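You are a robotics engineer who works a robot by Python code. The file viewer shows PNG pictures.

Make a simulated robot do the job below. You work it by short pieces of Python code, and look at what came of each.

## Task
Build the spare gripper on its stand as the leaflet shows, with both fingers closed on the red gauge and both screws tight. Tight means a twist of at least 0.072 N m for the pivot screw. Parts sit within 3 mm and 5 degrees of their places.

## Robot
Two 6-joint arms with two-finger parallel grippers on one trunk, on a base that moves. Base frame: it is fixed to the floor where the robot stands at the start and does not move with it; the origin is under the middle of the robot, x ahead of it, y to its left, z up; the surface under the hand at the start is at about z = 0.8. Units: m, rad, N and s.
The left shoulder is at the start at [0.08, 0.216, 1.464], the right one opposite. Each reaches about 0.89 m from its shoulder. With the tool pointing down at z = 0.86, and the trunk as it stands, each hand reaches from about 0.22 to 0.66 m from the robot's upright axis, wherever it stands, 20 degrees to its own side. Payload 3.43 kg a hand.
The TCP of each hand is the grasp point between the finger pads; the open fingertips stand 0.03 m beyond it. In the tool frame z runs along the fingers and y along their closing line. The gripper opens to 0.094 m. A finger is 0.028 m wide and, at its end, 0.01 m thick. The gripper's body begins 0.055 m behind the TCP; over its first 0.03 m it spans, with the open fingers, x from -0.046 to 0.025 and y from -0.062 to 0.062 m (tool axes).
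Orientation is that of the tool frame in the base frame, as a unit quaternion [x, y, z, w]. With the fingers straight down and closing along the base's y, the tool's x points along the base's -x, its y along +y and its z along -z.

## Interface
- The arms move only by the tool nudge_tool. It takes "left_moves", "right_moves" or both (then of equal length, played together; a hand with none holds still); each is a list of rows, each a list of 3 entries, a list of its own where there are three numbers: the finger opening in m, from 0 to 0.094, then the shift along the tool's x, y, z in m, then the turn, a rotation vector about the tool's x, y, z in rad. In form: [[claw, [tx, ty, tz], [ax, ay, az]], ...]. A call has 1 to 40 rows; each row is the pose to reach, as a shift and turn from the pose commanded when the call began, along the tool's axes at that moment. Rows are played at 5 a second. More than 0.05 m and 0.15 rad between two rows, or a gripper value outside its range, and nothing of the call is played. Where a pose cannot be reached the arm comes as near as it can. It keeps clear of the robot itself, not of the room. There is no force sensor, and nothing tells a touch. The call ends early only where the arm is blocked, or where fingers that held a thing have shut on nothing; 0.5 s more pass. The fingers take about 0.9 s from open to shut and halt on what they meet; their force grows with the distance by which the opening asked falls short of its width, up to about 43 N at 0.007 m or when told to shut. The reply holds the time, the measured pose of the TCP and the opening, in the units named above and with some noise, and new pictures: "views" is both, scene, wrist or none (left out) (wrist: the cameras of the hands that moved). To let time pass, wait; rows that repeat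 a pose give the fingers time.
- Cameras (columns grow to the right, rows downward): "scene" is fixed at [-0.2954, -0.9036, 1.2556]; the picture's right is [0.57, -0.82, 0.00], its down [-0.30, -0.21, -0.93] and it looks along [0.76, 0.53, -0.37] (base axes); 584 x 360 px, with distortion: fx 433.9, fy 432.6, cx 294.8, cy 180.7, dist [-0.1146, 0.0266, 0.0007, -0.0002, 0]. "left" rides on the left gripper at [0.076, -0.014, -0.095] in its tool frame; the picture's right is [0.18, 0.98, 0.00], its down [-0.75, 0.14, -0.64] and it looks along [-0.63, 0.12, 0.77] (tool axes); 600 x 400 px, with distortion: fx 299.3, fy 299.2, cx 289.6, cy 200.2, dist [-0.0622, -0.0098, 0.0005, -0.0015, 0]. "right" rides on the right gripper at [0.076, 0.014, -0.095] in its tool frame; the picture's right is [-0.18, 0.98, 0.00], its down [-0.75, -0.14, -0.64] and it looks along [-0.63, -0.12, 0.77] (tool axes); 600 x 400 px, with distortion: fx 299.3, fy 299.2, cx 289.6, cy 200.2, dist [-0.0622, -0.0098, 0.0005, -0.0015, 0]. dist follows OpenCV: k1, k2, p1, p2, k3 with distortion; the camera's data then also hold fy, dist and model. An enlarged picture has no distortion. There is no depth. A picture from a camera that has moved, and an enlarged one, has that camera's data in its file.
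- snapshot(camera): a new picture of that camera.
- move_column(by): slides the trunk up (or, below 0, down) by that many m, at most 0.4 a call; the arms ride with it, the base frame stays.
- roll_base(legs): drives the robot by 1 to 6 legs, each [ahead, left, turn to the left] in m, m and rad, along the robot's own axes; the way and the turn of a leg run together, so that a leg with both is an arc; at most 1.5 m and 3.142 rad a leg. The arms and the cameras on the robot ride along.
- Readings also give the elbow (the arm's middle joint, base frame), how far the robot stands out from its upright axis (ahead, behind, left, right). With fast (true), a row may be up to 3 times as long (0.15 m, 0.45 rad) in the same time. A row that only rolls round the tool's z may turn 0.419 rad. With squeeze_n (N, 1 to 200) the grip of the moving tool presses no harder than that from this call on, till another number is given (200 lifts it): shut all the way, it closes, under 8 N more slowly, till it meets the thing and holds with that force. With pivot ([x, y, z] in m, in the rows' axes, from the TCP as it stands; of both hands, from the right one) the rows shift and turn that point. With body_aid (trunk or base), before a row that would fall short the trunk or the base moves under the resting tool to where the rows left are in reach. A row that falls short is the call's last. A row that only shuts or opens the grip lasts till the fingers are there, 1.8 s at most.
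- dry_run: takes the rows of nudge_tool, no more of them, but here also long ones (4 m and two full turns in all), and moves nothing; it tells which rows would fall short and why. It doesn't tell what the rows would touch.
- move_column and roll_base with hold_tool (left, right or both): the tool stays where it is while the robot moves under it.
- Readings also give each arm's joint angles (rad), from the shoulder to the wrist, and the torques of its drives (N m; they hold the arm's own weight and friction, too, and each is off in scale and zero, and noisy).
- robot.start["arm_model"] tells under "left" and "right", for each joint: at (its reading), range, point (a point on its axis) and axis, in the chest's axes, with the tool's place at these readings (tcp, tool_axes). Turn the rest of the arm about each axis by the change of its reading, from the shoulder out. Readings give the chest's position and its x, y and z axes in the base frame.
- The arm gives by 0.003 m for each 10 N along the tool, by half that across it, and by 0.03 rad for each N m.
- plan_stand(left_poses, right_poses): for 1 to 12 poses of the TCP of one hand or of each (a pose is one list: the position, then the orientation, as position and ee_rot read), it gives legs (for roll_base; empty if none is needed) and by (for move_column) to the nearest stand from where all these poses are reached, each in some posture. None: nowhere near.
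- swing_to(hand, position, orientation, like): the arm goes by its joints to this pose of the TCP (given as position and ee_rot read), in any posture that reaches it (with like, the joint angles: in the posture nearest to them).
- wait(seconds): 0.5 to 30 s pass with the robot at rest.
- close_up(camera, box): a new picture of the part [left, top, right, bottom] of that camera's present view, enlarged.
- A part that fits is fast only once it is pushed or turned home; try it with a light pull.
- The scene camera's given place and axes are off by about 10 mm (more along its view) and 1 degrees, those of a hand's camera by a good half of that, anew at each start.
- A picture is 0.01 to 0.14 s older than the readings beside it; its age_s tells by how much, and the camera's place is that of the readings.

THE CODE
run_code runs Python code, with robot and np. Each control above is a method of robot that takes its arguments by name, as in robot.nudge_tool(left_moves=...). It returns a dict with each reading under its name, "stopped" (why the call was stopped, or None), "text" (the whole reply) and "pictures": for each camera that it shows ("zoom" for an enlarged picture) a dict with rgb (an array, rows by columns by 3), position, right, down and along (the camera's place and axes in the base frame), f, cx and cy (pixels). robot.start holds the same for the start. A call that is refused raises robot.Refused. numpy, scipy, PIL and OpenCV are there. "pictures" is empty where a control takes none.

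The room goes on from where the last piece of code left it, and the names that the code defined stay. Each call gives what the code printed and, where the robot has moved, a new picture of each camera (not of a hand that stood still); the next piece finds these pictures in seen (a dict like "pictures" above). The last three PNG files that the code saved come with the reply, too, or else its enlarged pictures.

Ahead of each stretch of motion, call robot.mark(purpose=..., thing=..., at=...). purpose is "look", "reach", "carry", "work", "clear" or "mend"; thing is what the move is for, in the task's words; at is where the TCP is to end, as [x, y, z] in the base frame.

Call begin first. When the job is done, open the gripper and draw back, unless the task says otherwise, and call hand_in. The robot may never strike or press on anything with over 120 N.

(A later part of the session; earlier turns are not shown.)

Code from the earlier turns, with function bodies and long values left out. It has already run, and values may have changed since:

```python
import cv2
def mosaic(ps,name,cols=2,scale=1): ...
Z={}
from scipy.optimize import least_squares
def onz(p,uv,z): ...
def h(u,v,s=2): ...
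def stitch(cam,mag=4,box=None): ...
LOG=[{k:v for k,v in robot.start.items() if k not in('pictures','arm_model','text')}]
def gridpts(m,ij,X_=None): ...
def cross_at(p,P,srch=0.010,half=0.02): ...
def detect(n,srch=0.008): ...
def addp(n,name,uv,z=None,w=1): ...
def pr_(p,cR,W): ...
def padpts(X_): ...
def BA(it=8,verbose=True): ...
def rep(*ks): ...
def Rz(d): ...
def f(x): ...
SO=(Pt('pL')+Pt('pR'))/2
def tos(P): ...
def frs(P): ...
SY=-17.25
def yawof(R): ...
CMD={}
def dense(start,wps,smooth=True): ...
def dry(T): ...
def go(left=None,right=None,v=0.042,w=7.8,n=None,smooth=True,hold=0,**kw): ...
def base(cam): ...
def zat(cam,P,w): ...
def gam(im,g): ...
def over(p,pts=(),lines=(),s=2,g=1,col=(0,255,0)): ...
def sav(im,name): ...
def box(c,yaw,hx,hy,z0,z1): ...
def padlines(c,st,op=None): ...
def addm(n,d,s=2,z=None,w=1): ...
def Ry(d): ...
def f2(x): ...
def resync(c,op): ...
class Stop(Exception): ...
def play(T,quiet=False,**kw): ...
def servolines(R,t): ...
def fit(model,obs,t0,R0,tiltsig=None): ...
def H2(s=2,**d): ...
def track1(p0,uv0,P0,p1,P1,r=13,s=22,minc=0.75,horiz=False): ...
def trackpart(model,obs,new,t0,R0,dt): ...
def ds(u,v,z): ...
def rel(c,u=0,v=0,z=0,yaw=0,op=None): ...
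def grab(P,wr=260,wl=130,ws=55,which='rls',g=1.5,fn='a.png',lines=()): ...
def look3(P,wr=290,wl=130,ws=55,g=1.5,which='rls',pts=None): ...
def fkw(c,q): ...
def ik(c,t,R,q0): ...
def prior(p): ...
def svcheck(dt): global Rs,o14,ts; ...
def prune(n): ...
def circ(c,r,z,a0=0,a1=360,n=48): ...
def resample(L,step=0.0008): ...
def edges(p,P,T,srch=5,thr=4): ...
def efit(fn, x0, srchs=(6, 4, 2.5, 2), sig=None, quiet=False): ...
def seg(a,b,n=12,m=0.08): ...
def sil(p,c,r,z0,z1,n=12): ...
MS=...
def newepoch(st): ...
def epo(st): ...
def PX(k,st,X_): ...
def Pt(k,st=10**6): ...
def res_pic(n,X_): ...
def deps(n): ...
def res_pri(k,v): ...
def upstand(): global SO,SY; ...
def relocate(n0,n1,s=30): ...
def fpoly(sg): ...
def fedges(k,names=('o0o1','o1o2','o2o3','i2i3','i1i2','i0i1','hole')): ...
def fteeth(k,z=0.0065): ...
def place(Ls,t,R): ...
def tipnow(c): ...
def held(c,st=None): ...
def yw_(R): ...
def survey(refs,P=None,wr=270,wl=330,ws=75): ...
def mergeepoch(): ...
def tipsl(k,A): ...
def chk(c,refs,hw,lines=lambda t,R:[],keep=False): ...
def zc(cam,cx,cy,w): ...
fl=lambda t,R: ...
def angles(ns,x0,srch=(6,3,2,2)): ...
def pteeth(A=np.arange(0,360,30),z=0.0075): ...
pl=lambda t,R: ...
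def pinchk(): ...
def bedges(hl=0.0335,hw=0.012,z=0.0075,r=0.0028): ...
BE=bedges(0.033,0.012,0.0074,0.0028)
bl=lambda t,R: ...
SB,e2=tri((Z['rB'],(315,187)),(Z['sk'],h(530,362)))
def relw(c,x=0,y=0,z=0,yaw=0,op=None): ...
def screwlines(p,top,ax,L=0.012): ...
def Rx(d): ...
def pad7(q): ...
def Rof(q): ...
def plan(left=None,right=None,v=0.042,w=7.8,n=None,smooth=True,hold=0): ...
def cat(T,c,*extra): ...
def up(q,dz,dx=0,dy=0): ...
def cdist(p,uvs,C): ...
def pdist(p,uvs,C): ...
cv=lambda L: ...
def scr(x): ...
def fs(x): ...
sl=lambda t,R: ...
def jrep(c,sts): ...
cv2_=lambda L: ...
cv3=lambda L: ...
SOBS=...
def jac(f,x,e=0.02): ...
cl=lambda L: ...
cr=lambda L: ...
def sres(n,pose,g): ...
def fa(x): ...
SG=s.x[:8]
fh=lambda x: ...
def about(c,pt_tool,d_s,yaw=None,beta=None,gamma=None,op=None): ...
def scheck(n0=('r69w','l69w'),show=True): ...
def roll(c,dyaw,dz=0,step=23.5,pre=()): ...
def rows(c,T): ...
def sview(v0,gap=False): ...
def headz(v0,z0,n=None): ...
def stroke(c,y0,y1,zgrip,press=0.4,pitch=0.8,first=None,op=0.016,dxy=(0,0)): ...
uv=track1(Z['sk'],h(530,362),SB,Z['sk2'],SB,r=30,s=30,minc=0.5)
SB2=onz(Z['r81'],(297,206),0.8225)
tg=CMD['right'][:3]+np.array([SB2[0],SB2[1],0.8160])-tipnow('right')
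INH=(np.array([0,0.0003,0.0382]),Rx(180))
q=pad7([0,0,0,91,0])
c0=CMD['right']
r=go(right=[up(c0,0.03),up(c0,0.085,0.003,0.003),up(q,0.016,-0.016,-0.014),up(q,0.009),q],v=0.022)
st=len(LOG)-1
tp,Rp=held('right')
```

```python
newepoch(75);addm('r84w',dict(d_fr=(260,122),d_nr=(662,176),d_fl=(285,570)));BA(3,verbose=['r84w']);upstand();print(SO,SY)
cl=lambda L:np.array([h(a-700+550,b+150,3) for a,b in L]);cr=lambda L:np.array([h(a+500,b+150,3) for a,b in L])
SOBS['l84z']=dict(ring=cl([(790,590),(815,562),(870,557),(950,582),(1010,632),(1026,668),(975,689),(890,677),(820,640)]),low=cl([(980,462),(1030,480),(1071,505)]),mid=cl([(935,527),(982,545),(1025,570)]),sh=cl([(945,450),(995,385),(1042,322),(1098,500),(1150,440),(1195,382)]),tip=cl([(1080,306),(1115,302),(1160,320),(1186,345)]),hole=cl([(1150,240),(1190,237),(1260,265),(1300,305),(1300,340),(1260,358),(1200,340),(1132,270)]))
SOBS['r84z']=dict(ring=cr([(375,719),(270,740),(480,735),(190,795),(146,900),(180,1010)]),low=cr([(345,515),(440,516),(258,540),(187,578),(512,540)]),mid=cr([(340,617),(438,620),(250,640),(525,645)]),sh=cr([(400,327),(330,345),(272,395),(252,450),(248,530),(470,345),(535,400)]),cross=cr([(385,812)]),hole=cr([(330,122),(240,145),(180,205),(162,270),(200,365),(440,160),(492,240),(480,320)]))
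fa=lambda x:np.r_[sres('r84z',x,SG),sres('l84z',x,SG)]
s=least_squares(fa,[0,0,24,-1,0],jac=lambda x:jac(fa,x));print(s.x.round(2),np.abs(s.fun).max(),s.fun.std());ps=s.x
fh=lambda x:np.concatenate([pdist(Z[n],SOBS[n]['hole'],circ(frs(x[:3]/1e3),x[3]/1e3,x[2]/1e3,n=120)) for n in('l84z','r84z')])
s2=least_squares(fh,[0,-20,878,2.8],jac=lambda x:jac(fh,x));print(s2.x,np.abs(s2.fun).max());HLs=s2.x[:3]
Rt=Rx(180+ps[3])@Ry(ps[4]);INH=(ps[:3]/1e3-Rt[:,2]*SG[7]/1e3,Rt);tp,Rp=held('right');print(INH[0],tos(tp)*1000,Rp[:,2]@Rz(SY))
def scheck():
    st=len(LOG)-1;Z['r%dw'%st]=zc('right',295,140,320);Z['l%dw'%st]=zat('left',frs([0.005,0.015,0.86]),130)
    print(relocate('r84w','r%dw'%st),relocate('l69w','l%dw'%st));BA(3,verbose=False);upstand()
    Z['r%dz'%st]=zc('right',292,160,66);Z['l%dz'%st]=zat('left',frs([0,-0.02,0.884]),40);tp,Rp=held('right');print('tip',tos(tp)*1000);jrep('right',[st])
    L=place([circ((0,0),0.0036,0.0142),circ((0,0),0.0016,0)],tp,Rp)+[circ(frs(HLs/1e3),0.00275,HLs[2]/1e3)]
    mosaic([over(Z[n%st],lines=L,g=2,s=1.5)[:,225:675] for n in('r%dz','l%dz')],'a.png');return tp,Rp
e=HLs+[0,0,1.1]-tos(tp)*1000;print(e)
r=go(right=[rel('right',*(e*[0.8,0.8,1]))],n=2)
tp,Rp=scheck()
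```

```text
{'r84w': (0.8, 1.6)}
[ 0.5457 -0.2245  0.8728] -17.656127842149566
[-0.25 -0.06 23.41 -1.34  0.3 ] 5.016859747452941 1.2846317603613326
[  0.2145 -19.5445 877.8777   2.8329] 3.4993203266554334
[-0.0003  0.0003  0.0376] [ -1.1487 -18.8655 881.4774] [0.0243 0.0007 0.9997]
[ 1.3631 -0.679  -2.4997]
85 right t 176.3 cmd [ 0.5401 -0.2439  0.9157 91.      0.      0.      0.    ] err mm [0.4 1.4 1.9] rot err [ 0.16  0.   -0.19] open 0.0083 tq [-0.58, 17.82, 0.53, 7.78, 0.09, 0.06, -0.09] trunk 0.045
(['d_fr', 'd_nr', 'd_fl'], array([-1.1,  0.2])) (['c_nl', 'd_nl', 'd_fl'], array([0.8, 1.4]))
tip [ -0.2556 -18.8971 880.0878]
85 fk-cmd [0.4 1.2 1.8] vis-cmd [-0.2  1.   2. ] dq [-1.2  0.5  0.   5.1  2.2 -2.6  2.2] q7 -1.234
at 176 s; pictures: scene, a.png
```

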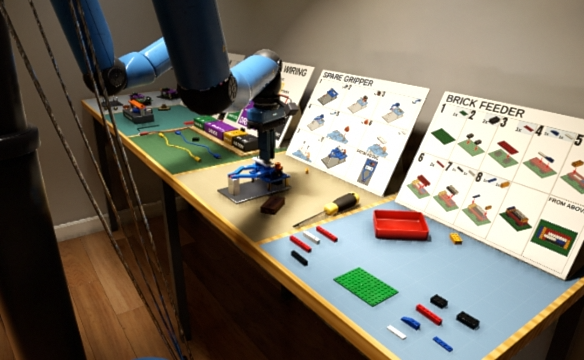

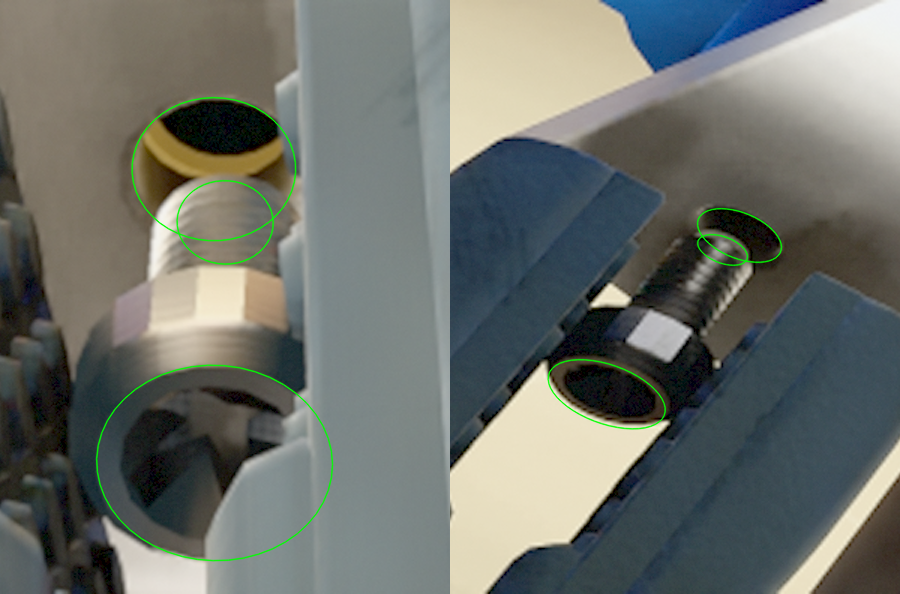

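```python
print(CMD)
print(scheck())
```

```text
{'left': array([  0.5906,   0.0132,   0.993 , -52.    ,   0.04  ,   0.    ,   0.    ]), 'right': array([ 0.5401, -0.2439,  0.9157, 91.    ,  0.    ,  0.    ,  0.    ])}
(['d_fr', 'd_nr', 'd_fl'], array([ 0.1, -0.1])) (['c_nl', 'd_nl', 'd_fl'], array([ 0.1, -0.1]))
tip [ -0.2522 -18.8926 880.0829]
85 fk-cmd [0.4 1.2 1.8] vis-cmd [-0.2  1.   2. ] dq [-1.2  0.5  0.   5.1  2.2 -2.6  2.2] q7 -1.234
(array([ 0.5397, -0.2425,  0.8801]), array([[ 0.0151,  0.9996,  0.0229],
       [-0.9999,  0.0153, -0.007 ],
       [-0.0073, -0.0228,  0.9997]]))
at 176 s; pictures: a.png
```

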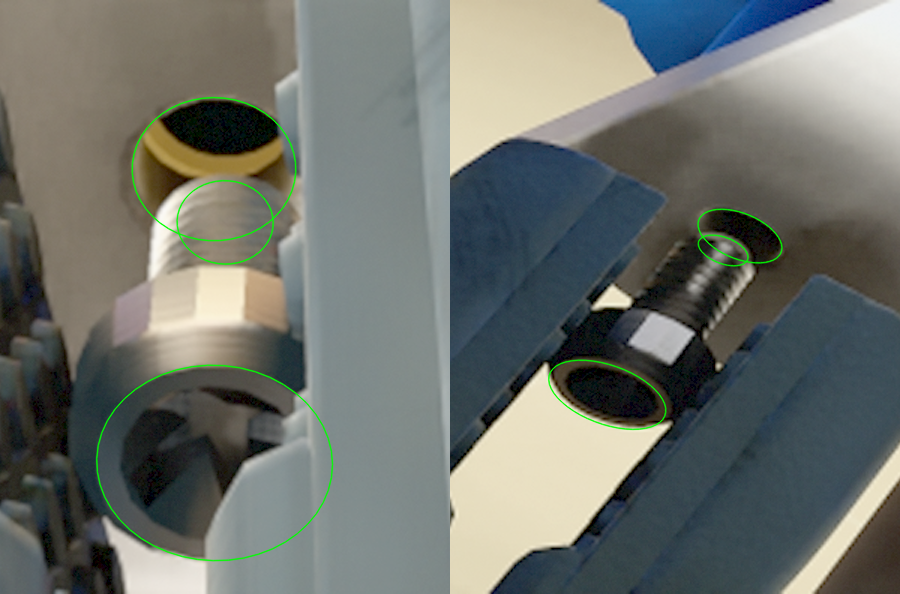

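```python
robot.mark(purpose='carry',thing='pivot screw',at=[0.5403,-0.2447,0.9075])
T={'right':np.array([rel('right',0.45,-0.8,-0.6),rel('right',0.45,-0.9,-1.6),rel('right',0.45,-0.9,-2.8),rel('right',0.45,-0.9,-3.8)])}
play(T);scheck();
```

```text
86 right t 177.3 cmd [ 0.5403 -0.2449  0.9119 91.      0.      0.      0.    ] err mm [0.1 0.6 1.8] rot err [ 0.16  0.   -0.19] open 0.0083 tq [0.16, 16.8, 0.12, 9.03, 0.04, 0.06, 0.01] trunk 0.045
(['d_fr', 'd_nr', 'd_fl'], array([ 3.8, -2.2])) (['c_nl', 'd_nl'], array([1. , 0.6]))
tip [  1.3811 -20.2675 876.2782]
86 fk-cmd [-0.4  0.1  1.2] vis-cmd [0.8 0.2 2. ] dq [ 0.6 -1.1  0.   5.3  2.2 -4.3  2.4] q7 -1.236
at 177 s; pictures: scene, right, a.png
```

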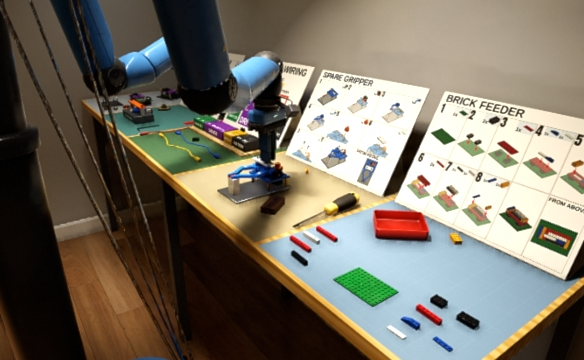

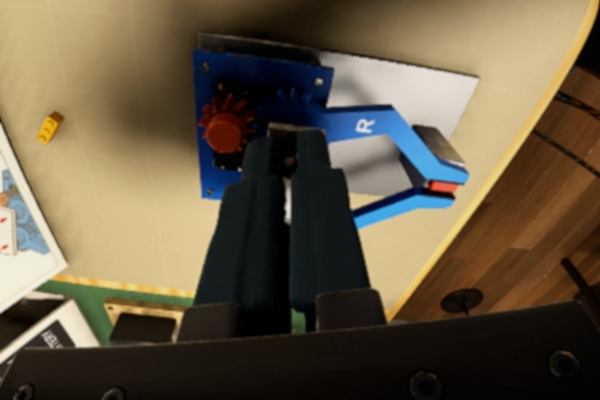

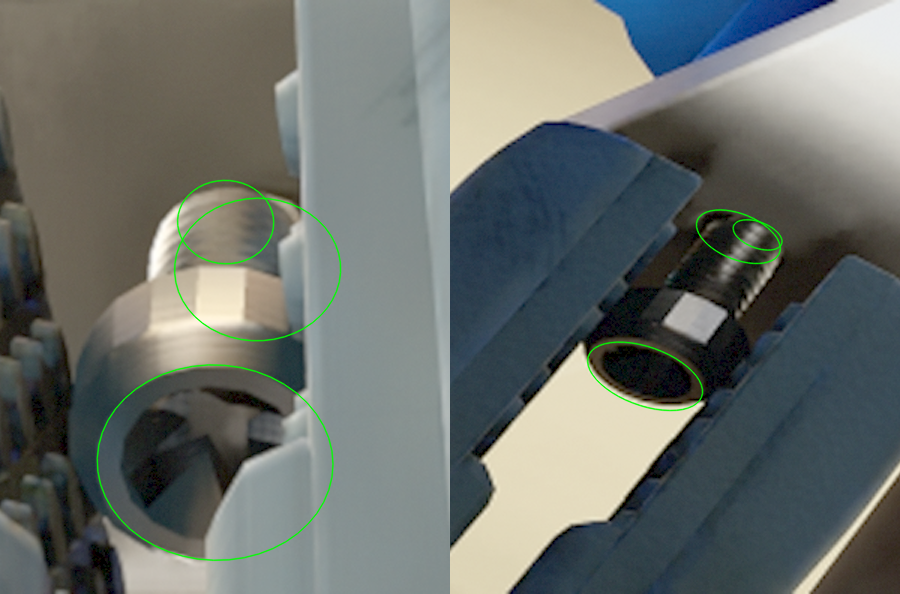

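```python
print(LOG[85].keys())
T={'right':np.array([rel('right',-0.3,0,-1.0),rel('right',-0.45,0,-2.1),rel('right',-0.45,0,-3.1),rel('right',-0.45,0,-3.8),rel('right',-0.45,0,-4.4)])}
play(T);scheck();
```

```text
dict_keys(['stopped', 'time', 'left_position', 'left_ee_rot', 'left_opening', 'left_joint angles', 'left_joint torques', 'left_elbow', 'right_position', 'right_ee_rot', 'right_opening', 'right_joint angles', 'right_joint torques', 'right_elbow', "right joints allow a turn about the tool's z of", 'trunk travel left (down, up)', 'robot x, y, heading', 'stands out', 'chest position', 'chest axes', 'cmd'])
87 right t 178.4 cmd [ 0.5399 -0.2448  0.9075 91.      0.      0.      0.    ] err mm [0.4 1.1 2.4] rot err [ 0.16  0.   -0.19] open 0.0083 tq [0.14, 15.62, -0.47, 7.31, 0.07, 0.49, -0.04] trunk 0.045
(['d_nr', 'd_fl'], array([ 0.3, -1.5])) (['c_nl', 'd_nl'], array([1.5, 1.7]))
tip [ -0.1147 -20.2842 872.1771]
87 fk-cmd [-0.4 -0.3  1.8] vis-cmd [-0.1  0.5  2.3] dq [ 1.2 -0.3 -0.   6.1  2.2 -7.7  1.8] q7 -1.236
at 178 s; pictures: scene, right, a.png
```

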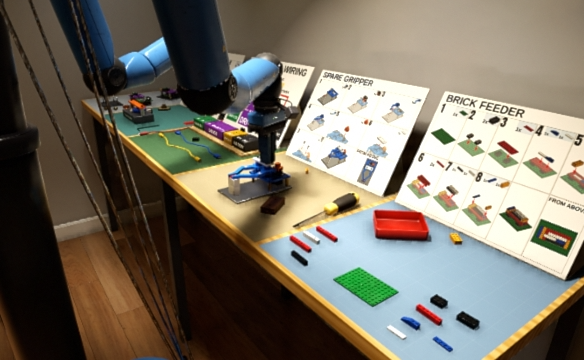

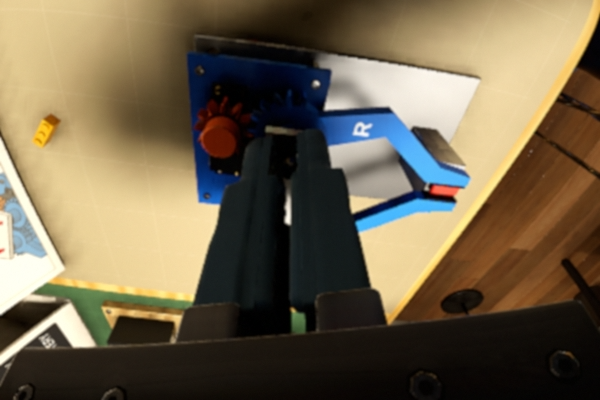

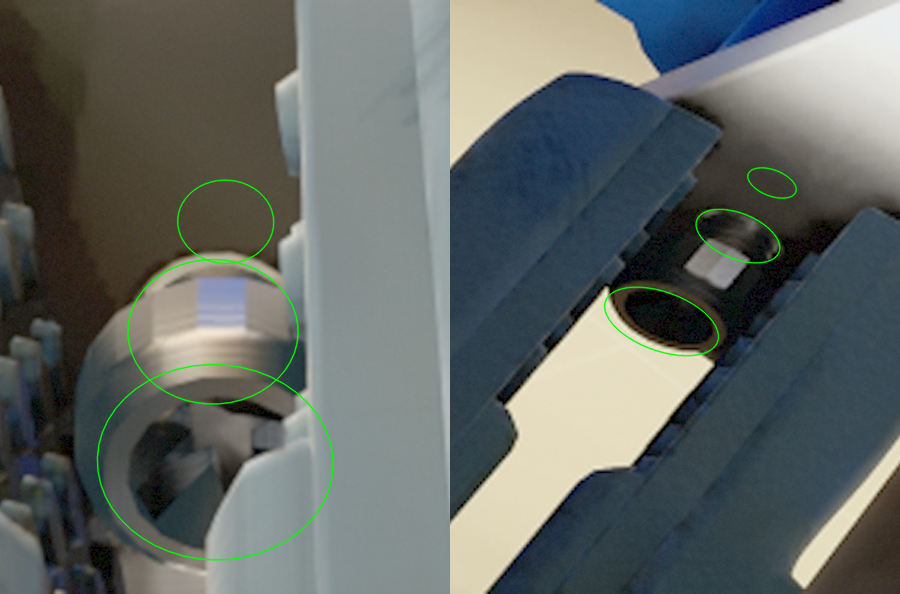

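```python
robot.mark(purpose='work',thing='pivot screw',at=[0.5394,-0.2440,0.908])
T=roll('right',-146-91,0.8*(-237)/360)
L=T['right'];a=np.clip((91-L[:,3])/180,0,1);a=(1-np.cos(a*np.pi))/2
L[:,0]+=-0.0005*a;L[:,1]+=0.0008*a
L=list(L);q=L[-1].copy();q[4]=0.016;q[2]+=0.0004;L.append(q)
L=list(roll('right',189+146,(0.9086-q[2])*1000,pre=L)['right']);q=L[-1].copy();q[4]=0;L.append(q);k0=len(L)
T=roll('right',92-189,0.8*(92-189)/360,pre=L);T['right'][k0:,2]-=0.0002
print(len(T['right']));print(dry(T)[:200])
play(T,squeeze_n=9);sview(-20);headz(-20,885.3)
```

```text
36
every row is in reach
88 right t 187.4 cmd [ 0.5394 -0.244   0.9082 92.      0.      0.      0.    ] err mm [ 1.1 -0.1  2.4] rot err [-0.07 -0.41 -0.22] open 0.0081 tq [-0.24, 15.91, 0.12, 6.7, 0.0, 0.08, -0.03] trunk 0.045
(['c_nl', 'd_nl'], array([2.4, 0.6]))
tips [  0.8986 -19.8961 880.1534]
88 fk-cmd [0.9 0.1 1.8] vis-cmd None dq [-0.7 -1.7 -0.   8.  -2.8  0.7  5.2] q7 -1.248
(['c_nl', 'd_nl'], array([0., 2.]))
head top z 885.25 du 0.2 score 31
at 187 s; pictures: scene, a.png
```

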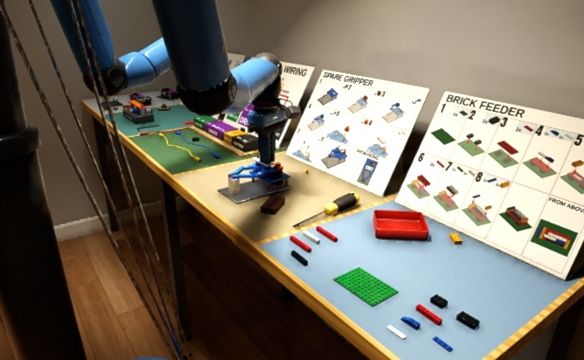

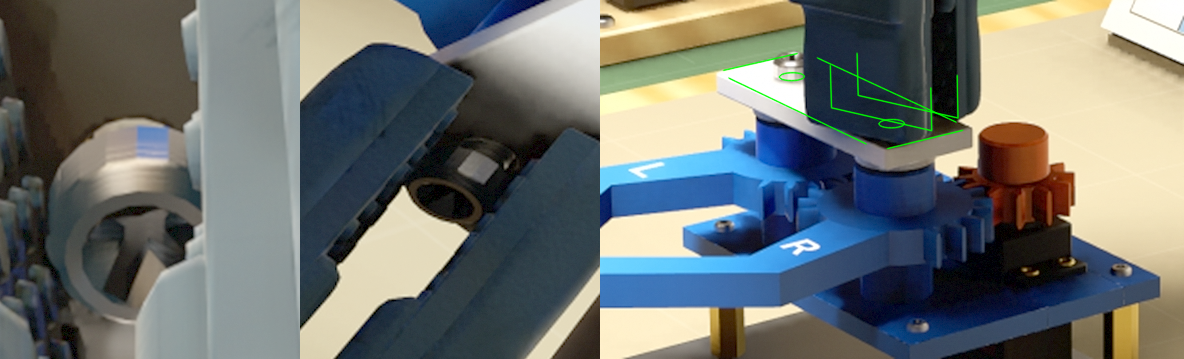

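```python
for zg,zh in((0.9084,884.5),(0.9081,883.8),(0.9078,883.0)):
    play(stroke('right',189,92,zg,press=0.2,first=-146),squeeze_n=9);sview(-20);hz=headz(-20,zh)
    if abs(hz-zh)>0.5: break
```

```text
89 right t 196.1 cmd [ 0.5394 -0.244   0.908  92.      0.      0.      0.    ] err mm [0.4 0.9 2.1] rot err [ 0.33 -0.16 -0.22] open 0.0079 tq [0.04, 16.51, -0.34, 8.77, -0.24, -0.3, -0.01] trunk 0.045
(['c_nl', 'd_nl'], array([2.4, 0.6]))
tips [ -0.2333 -19.9778 879.0332]
89 fk-cmd [-0.2  0.   1.1] vis-cmd None dq [ 1.3 -3.7 -0.   8.7  3.2  0.   3.2] q7 -1.25
(['c_nl', 'd_nl'], array([-2.2,  2.4]))
head top z 884.55 du 0.2 score 35
90 right t 204.8 cmd [ 0.5394 -0.244   0.9077 92.      0.      0.      0.    ] err mm [ 0.4 -0.7  1.5] rot err [-0.33  0.16  0.11] open 0.0082 tq [-2.3, 18.16, -0.37, 7.7, 0.68, 0.5, 0.14] trunk 0.045
(['c_nl', 'd_nl'], array([3.8, 1.4]))
tips [  0.1782 -21.5041 879.3859]
90 fk-cmd [ 0.1 -1.   1.9] vis-cmd None dq [ 1.3  2.3 -0.   2.7 -1.8 -9.9 -3.8] q7 -1.257
(['c_nl', 'd_nl'], array([-1.2,  2.2]))
head top z 883.95 du -0.2 score 47
91 right t 213.9 cmd [ 0.5394 -0.244   0.9074 92.      0.      0.      0.    ] err mm [0.1 1.1 0.4] rot err [-0.01  0.32 -0.38] open 0.0082 tq [-0.7, 18.84, 0.17, 8.98, 0.18, 0.8, 0.06] trunk 0.045
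(['c_nl', 'd_nl'], array([3. , 1.4]))
tips [ -0.5567 -20.2603 878.4284]
91 fk-cmd [-0.1 -0.2  1. ] vis-cmd None dq [ 1.3  3.2  0.  -1.3  2.2 -7.9  5.2] q7 -1.248
(['c_nl', 'd_nl'], array([-0.8,  2.6]))
head top z 883.15 du -0.2 score 49
at 214 s; pictures: scene, a.png
```

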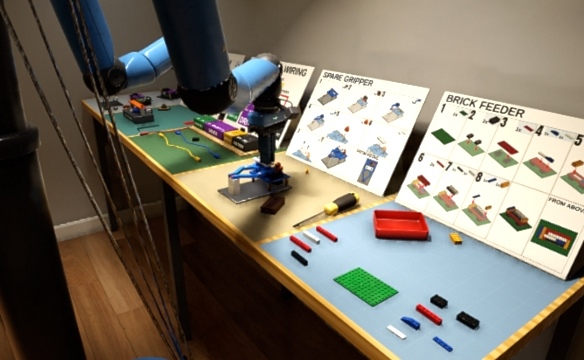

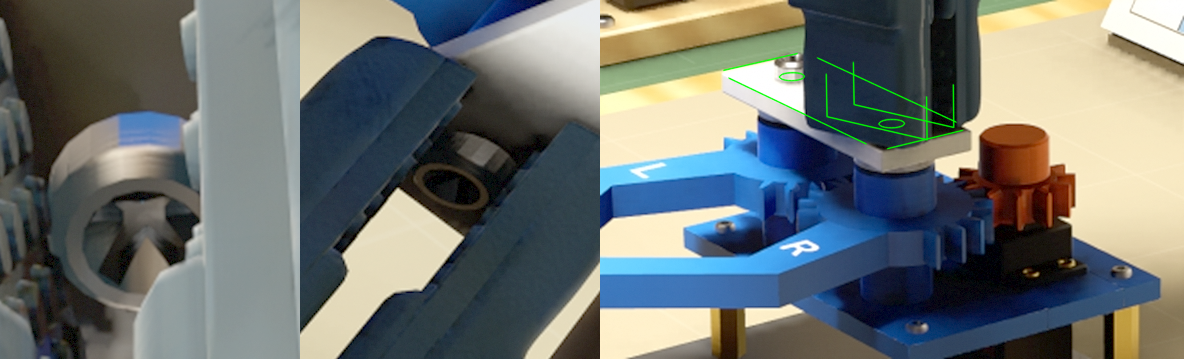

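```python
p=robot.close_up(camera='scene',box=[315,125,395,195])['pictures']['zoom'];sav(cv2.resize(p['rgb'],None,fx=2,fy=2,interpolation=cv2.INTER_CUBIC),'a.png')
p=robot.snapshot(camera='left')['pictures']['left'];sav(cv2.resize(p['rgb'],None,fx=1.5,fy=1.5,interpolation=cv2.INTER_CUBIC),'b.png')
sav(np.hstack([over(Z['r%dz'%s],g=2,s=1)[37:,150:450] for s in (87,88,89,90,91)]),'c.png')
```

```text
at 214 s; pictures: a.png, b.png, c.png
```

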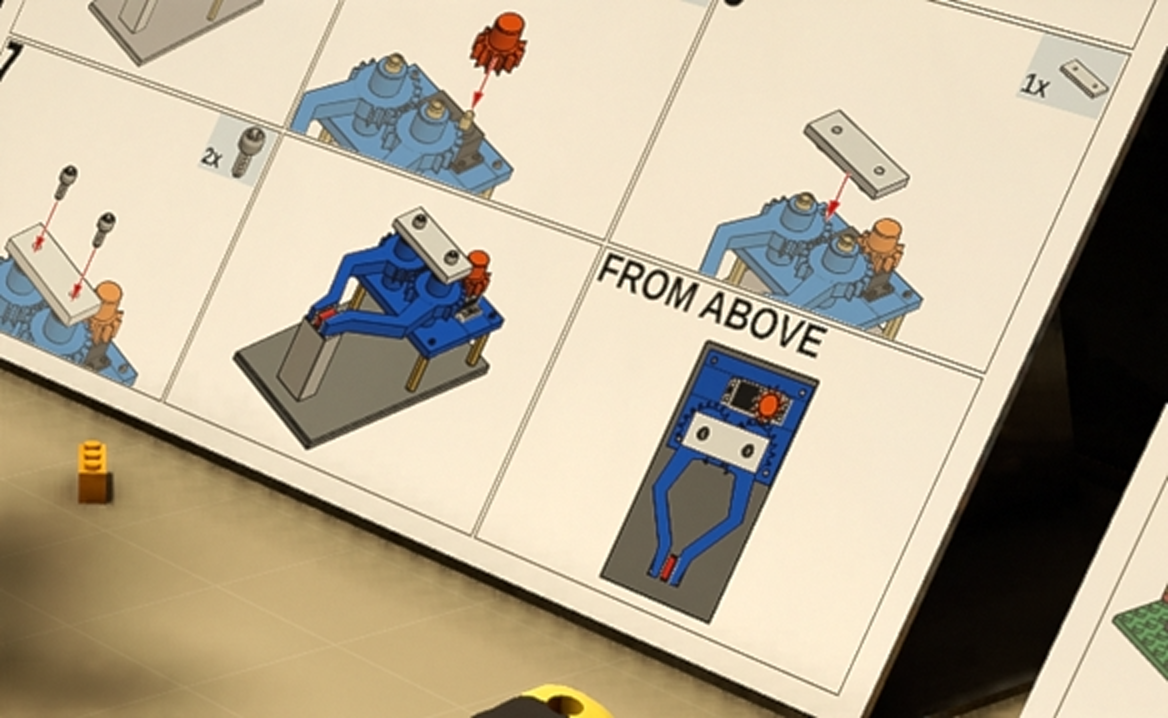

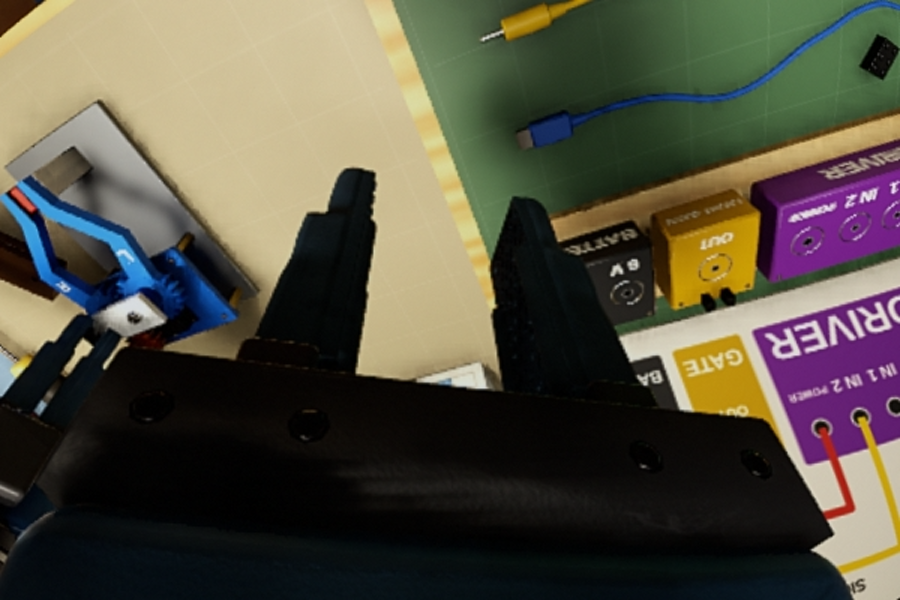

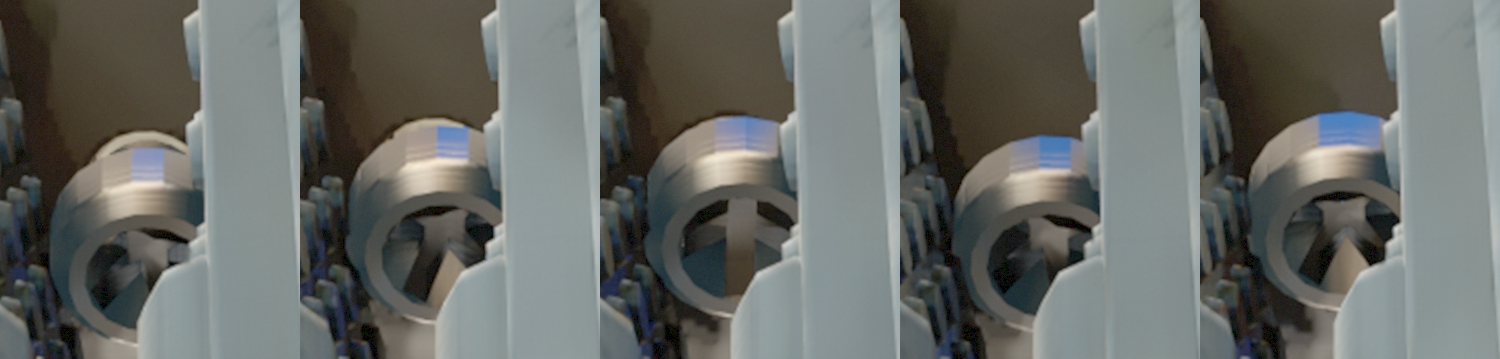

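```python
play(stroke('right',189,92,0.9074,press=0.0,pitch=0.4,first=-146),squeeze_n=9);sview(-20);hz=headz(-20,882.4)
```

```text
92 right t 222.7 cmd [ 0.5394 -0.244   0.9073 92.      0.      0.      0.    ] err mm [ 0.4 -1.3  1.8] rot err [-0.16 -0.33  0.11] open 0.0082 tq [-2.08, 15.45, 0.06, 7.89, 0.52, 0.2, 0.09] trunk 0.045
(['c_nl', 'd_nl'], array([2.9, 1.4]))
tips [  0.0691 -22.0029 878.5996]
92 fk-cmd [-0.4 -1.8  1.2] vis-cmd None dq [ 1.3 -3.8 -0.   9.  -4.8 -4.2 -3.8] q7 -1.257
(['c_nl', 'd_nl'], array([-0.6,  2.6]))
head top z 882.40 du -0.2 score 48
at 223 s; pictures: scene, a.png
```

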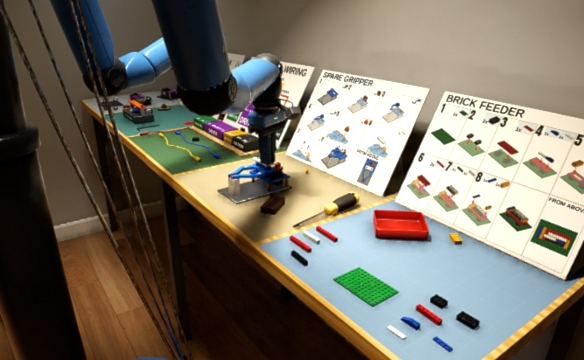

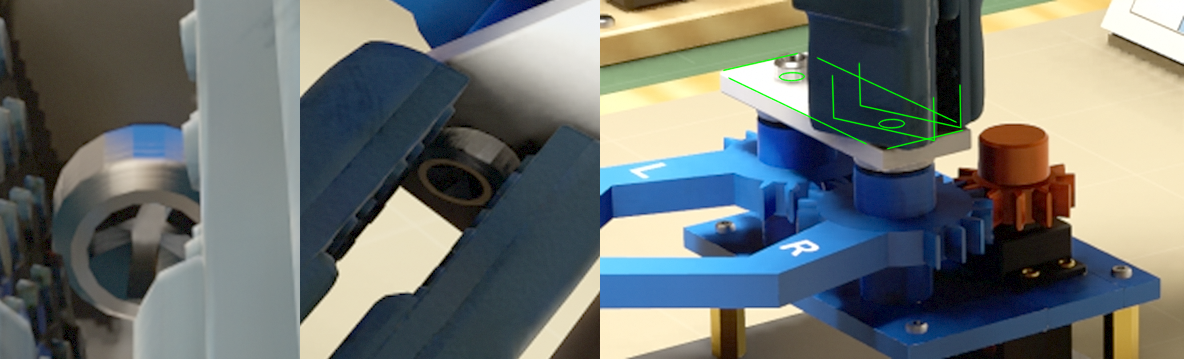

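```python
play(roll('right',-110,-0.15));sview(-20)
sav(np.hstack([over(Z['r%dz'%s],g=2,s=1)[37:,150:450] for s in (92,93)]),'c.png')
```

```text
93 right t 224.3 cmd [  0.5394  -0.244    0.9071 -18.       0.       0.       0.    ] err mm [-1.3  1.1  2.1] rot err [ 0.    0.   -0.19] open 0.0082 tq [0.0, 17.97, 0.4, 8.11, -0.02, 0.72, 0.07] trunk 0.045
(['c_nl', 'd_nl'], array([2.9, 1.4]))
tips [ -0.6357 -20.5828 878.6271]
93 fk-cmd [-0.4 -0.6  1.3] vis-cmd None dq [ 1.2 -1.8 -0.   6.4  0.2 -4.6  3.4] q7 0.67
at 224 s; pictures: scene, right, a.png, c.png
```

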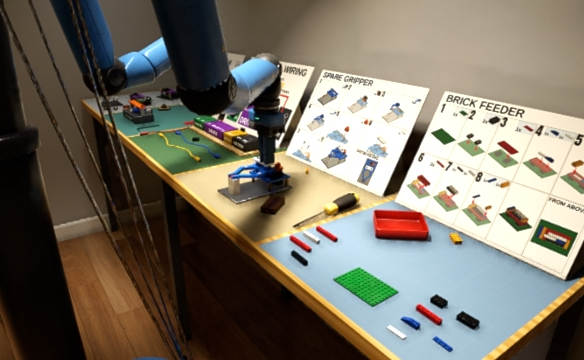

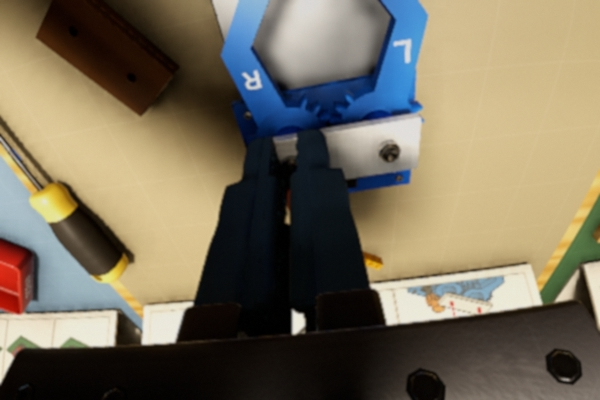

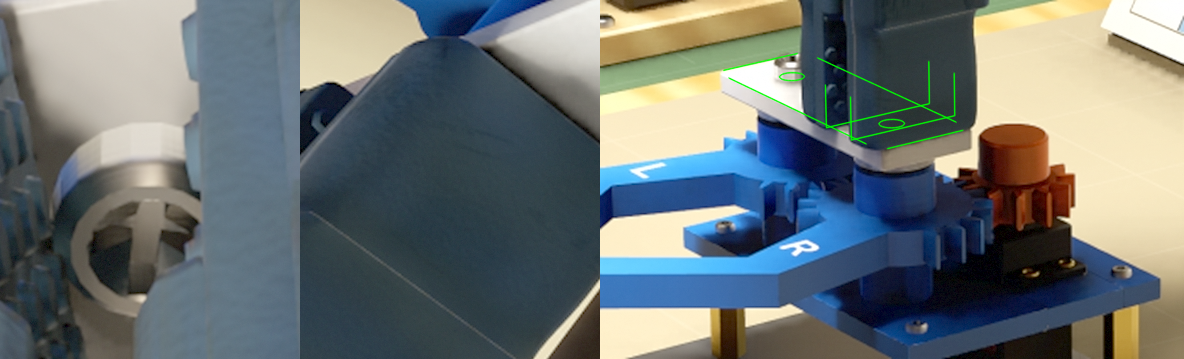

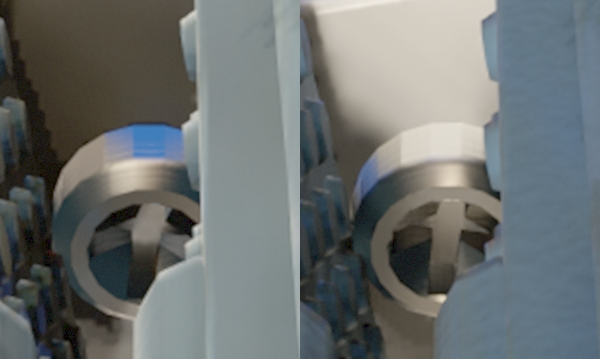

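```python
play(roll('right',-68.3,-0.1));sview(-20);headz(-20,882.0)
sav(np.hstack([over(Z['r%dz'%s],g=2,s=1)[37:,150:450] for s in (92,93,94)]),'c.png')
```

```text
94 right t 225.6 cmd [  0.5394  -0.244    0.907  -86.3      0.       0.       0.    ] err mm [-0.5  1.1  0.9] rot err [ 0.    0.   -0.14] open 0.0081 tq [-0.78, 16.9, 0.35, 8.29, 0.17, 0.2, -0.03] trunk 0.045
(['c_nl', 'c_fr'], array([1.7, 1.1]))
tips [ -0.3439 -19.7417 878.5292]
94 fk-cmd [0.  0.4 1.6] vis-cmd None dq [-0.8  0.3  0.   4.6  0.2 -4.9  3.4] q7 1.862
(['c_nl', 'd_nl'], array([0.3, 1.4]))
head top z 882.05 du -0.2 score 49
at 226 s; pictures: scene, right, a.png, c.png
```

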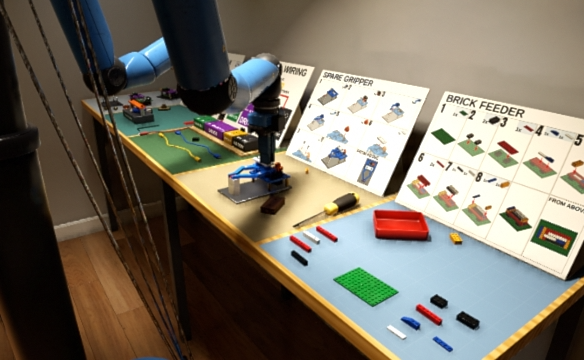

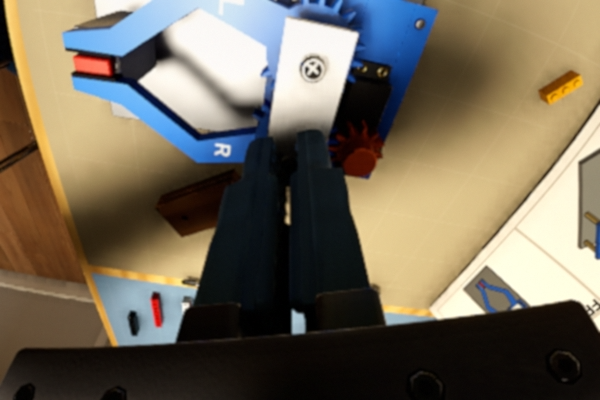

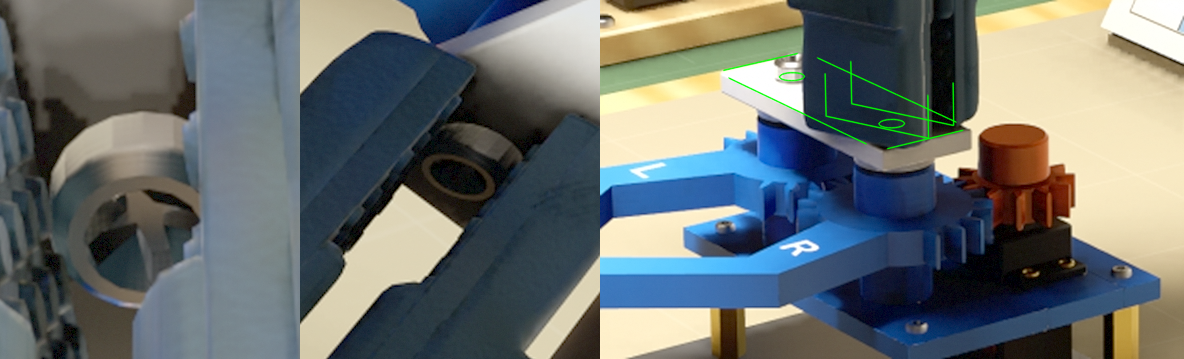

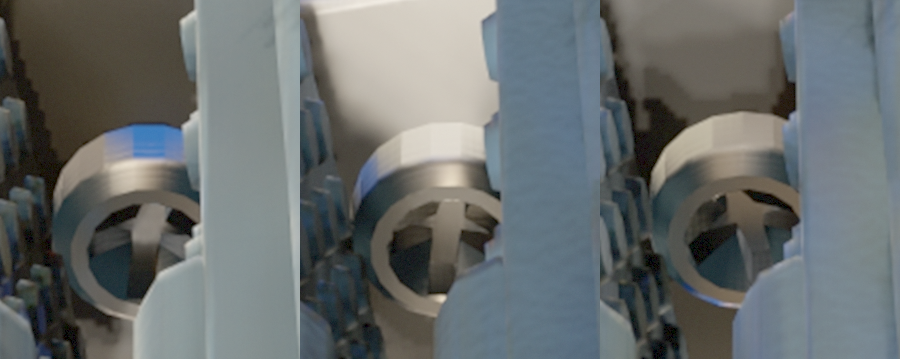

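```python
play(roll('right',-30,0,step=15));sview(-20)
sav(np.hstack([over(Z['r%dz'%s],g=2,s=2)[250:750,350:750] for s in (93,94,95)]),'c.png')
```

```text
95 right t 226.6 cmd [   0.5394   -0.244     0.907  -116.3       0.        0.        0.    ] err mm [-0.3  1.2  0.9] rot err [-0.1  -0.06 -0.1 ] open 0.0081 tq [-1.9, 14.43, -0.56, 6.7, 0.27, -0.08, 0.09] trunk 0.045
(['c_nl', 'd_nl', 'c_fr'], array([2.6, 1.2]))
tips [ -0.1629 -20.0568 878.8618]
95 fk-cmd [-0.1 -0.   2. ] vis-cmd None dq [-0.8 -1.7  0.   8.6 -1.8 -4.9  3.7] q7 2.386
at 227 s; pictures: scene, right, a.png, c.png
```

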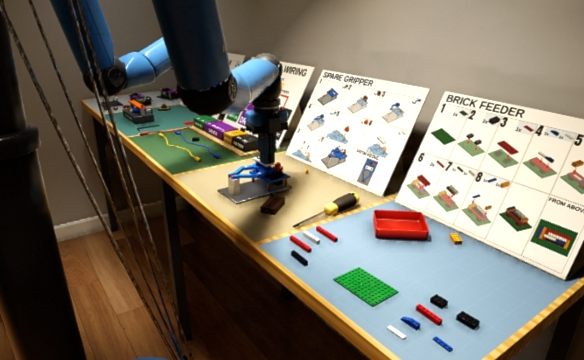

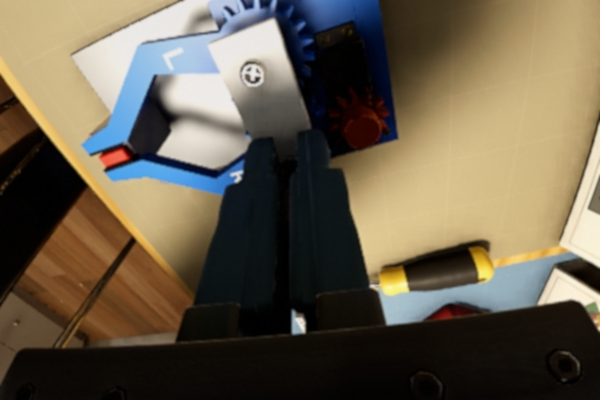

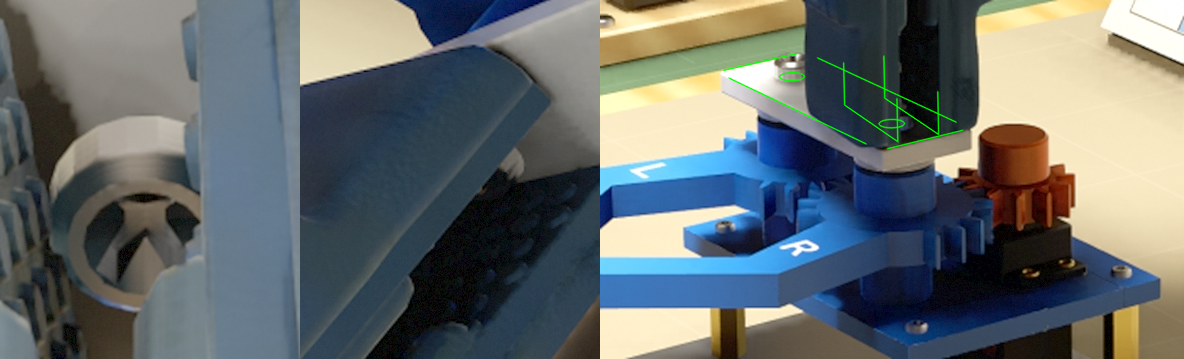

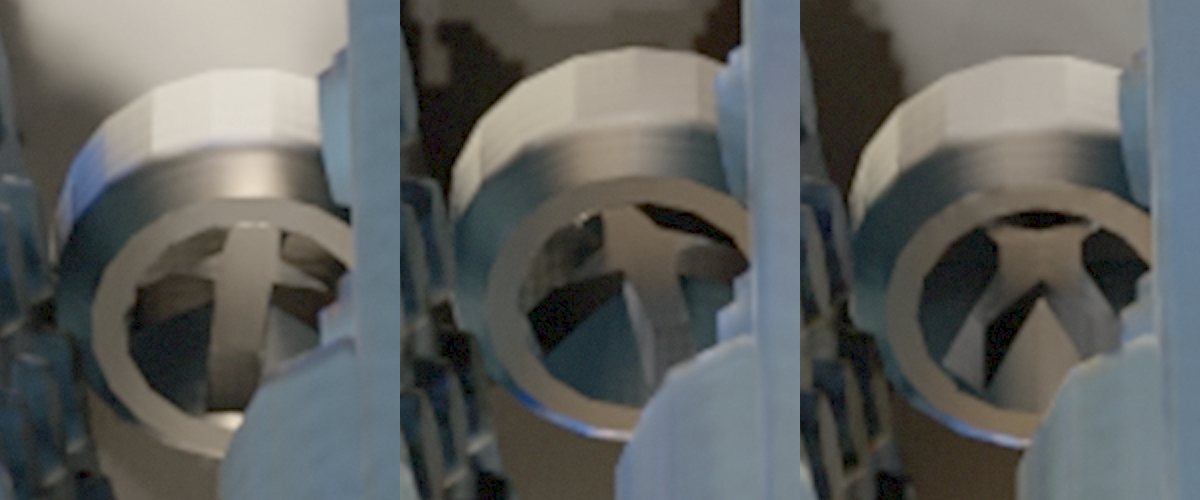

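```python
r=robot.snapshot(camera='right');print(r.keys());print(r['text'][:600])
q=CMD['right'].copy()
play(roll('right',-30,0,step=9,pre=[q,q]),squeeze_n=18);sview(-20)
sav(np.hstack([over(Z['r%dz'%s],g=2,s=2)[250:750,350:750] for s in (94,95,96)]),'c.png')
```

```text
dict_keys(['stopped', 'text', 'taken', 'pictures'])
taken
96 right t 228.2 cmd [   0.5394   -0.244     0.907  -146.3       0.        0.        0.    ] err mm [-0.3  0.7  0.9] rot err [ 0.03 -0.11  0.13] open 0.0081 tq [-0.15, 16.45, -0.12, 8.59, 0.2, 0.05, 0.0] trunk 0.045
(['c_nl', 'd_nl', 'c_fr'], array([2.6, 1.3]))
tips [ -0.0334 -20.5345 878.8054]
96 fk-cmd [ 0.1 -0.5  2. ] vis-cmd None dq [ 1.2 -1.7 -0.   8.6  0.2 -4.9 -3.9] q7 2.902
at 228 s; pictures: scene, right, a.png, c.png
```

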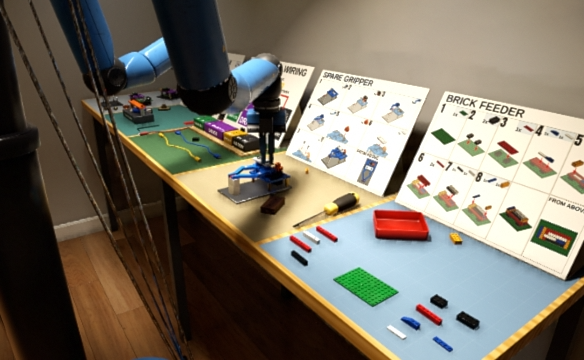

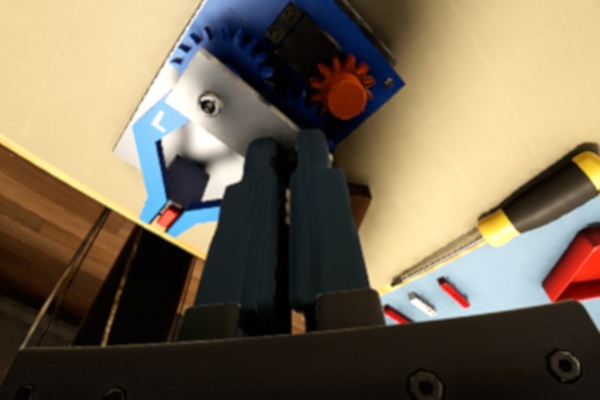

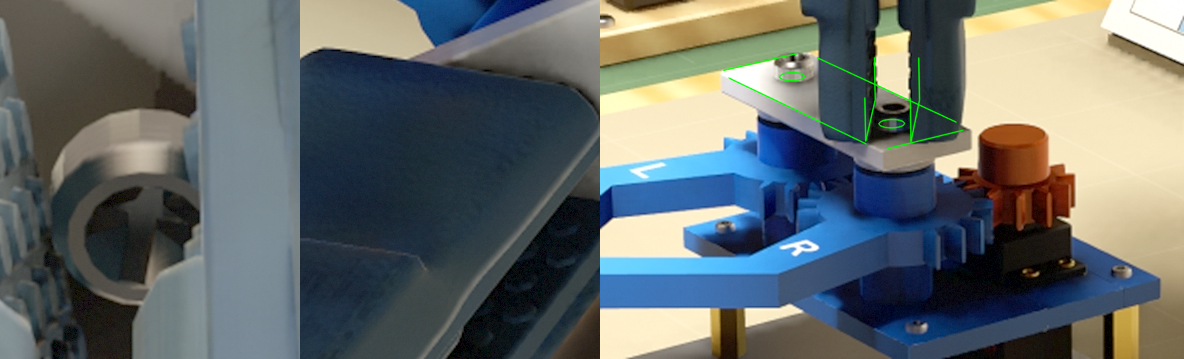

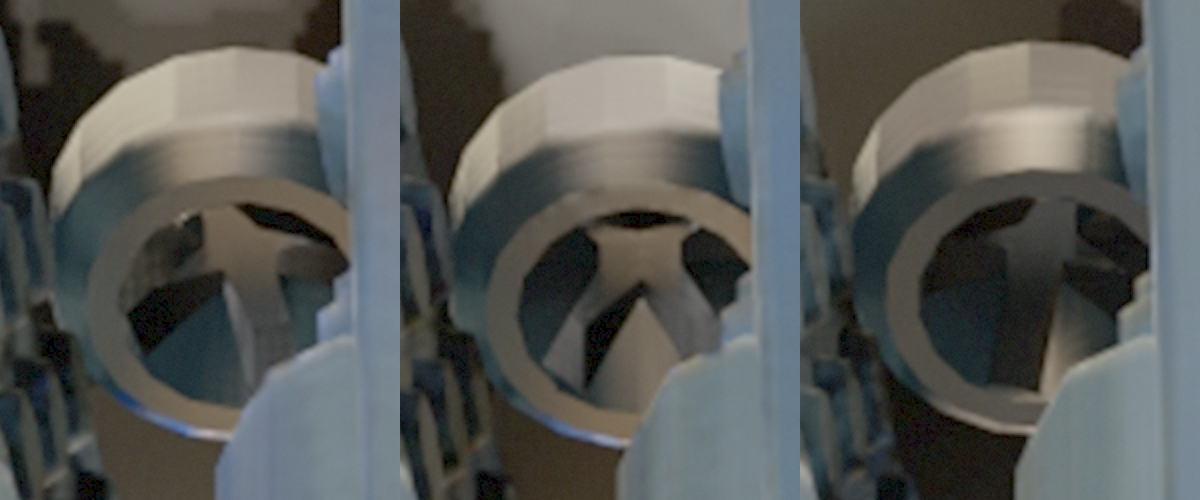

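```python
q=CMD['right'].copy();q[4]=0.016;L=[q]
L=list(roll('right',60,0,pre=L)['right']);q=L[-1].copy();q[4]=0;L.append(q)
T=roll('right',-25,0,step=8,pre=L);print(T['right'][:,3:5].T)
play(T,squeeze_n=22);sview(-20)
sav(np.hstack([over(Z['r%dz'%s],g=2,s=2)[250:750,350:750] for s in (94,95,97)]),'c.png')
```

```text
[[-146.3   -136.3   -116.3    -96.3    -86.3    -86.3    -89.425  -95.675 -101.925 -108.175 -111.3  ]
 [   0.016    0.016    0.016    0.016    0.016    0.       0.       0.       0.       0.       0.   ]]
97 right t 232.2 cmd [   0.5394   -0.244     0.907  -111.3       0.        0.        0.    ] err mm [-0.4  1.   0.9] rot err [0.09 0.06 0.27] open 0.0076 tq [-0.15, 17.17, -0.11, 7.38, -0.09, 0.17, 0.15] trunk 0.045
(['c_nl', 'd_nl', 'c_fr'], array([2.8, 1.3]))
tips [ -0.3864 -20.1455 878.4866]
97 fk-cmd [-0.2 -0.2  1.6] vis-cmd None dq [ 1.2  0.3  0.   4.6  2.2 -6.9 -7. ] q7 2.288
at 232 s; pictures: scene, right, a.png, c.png
```

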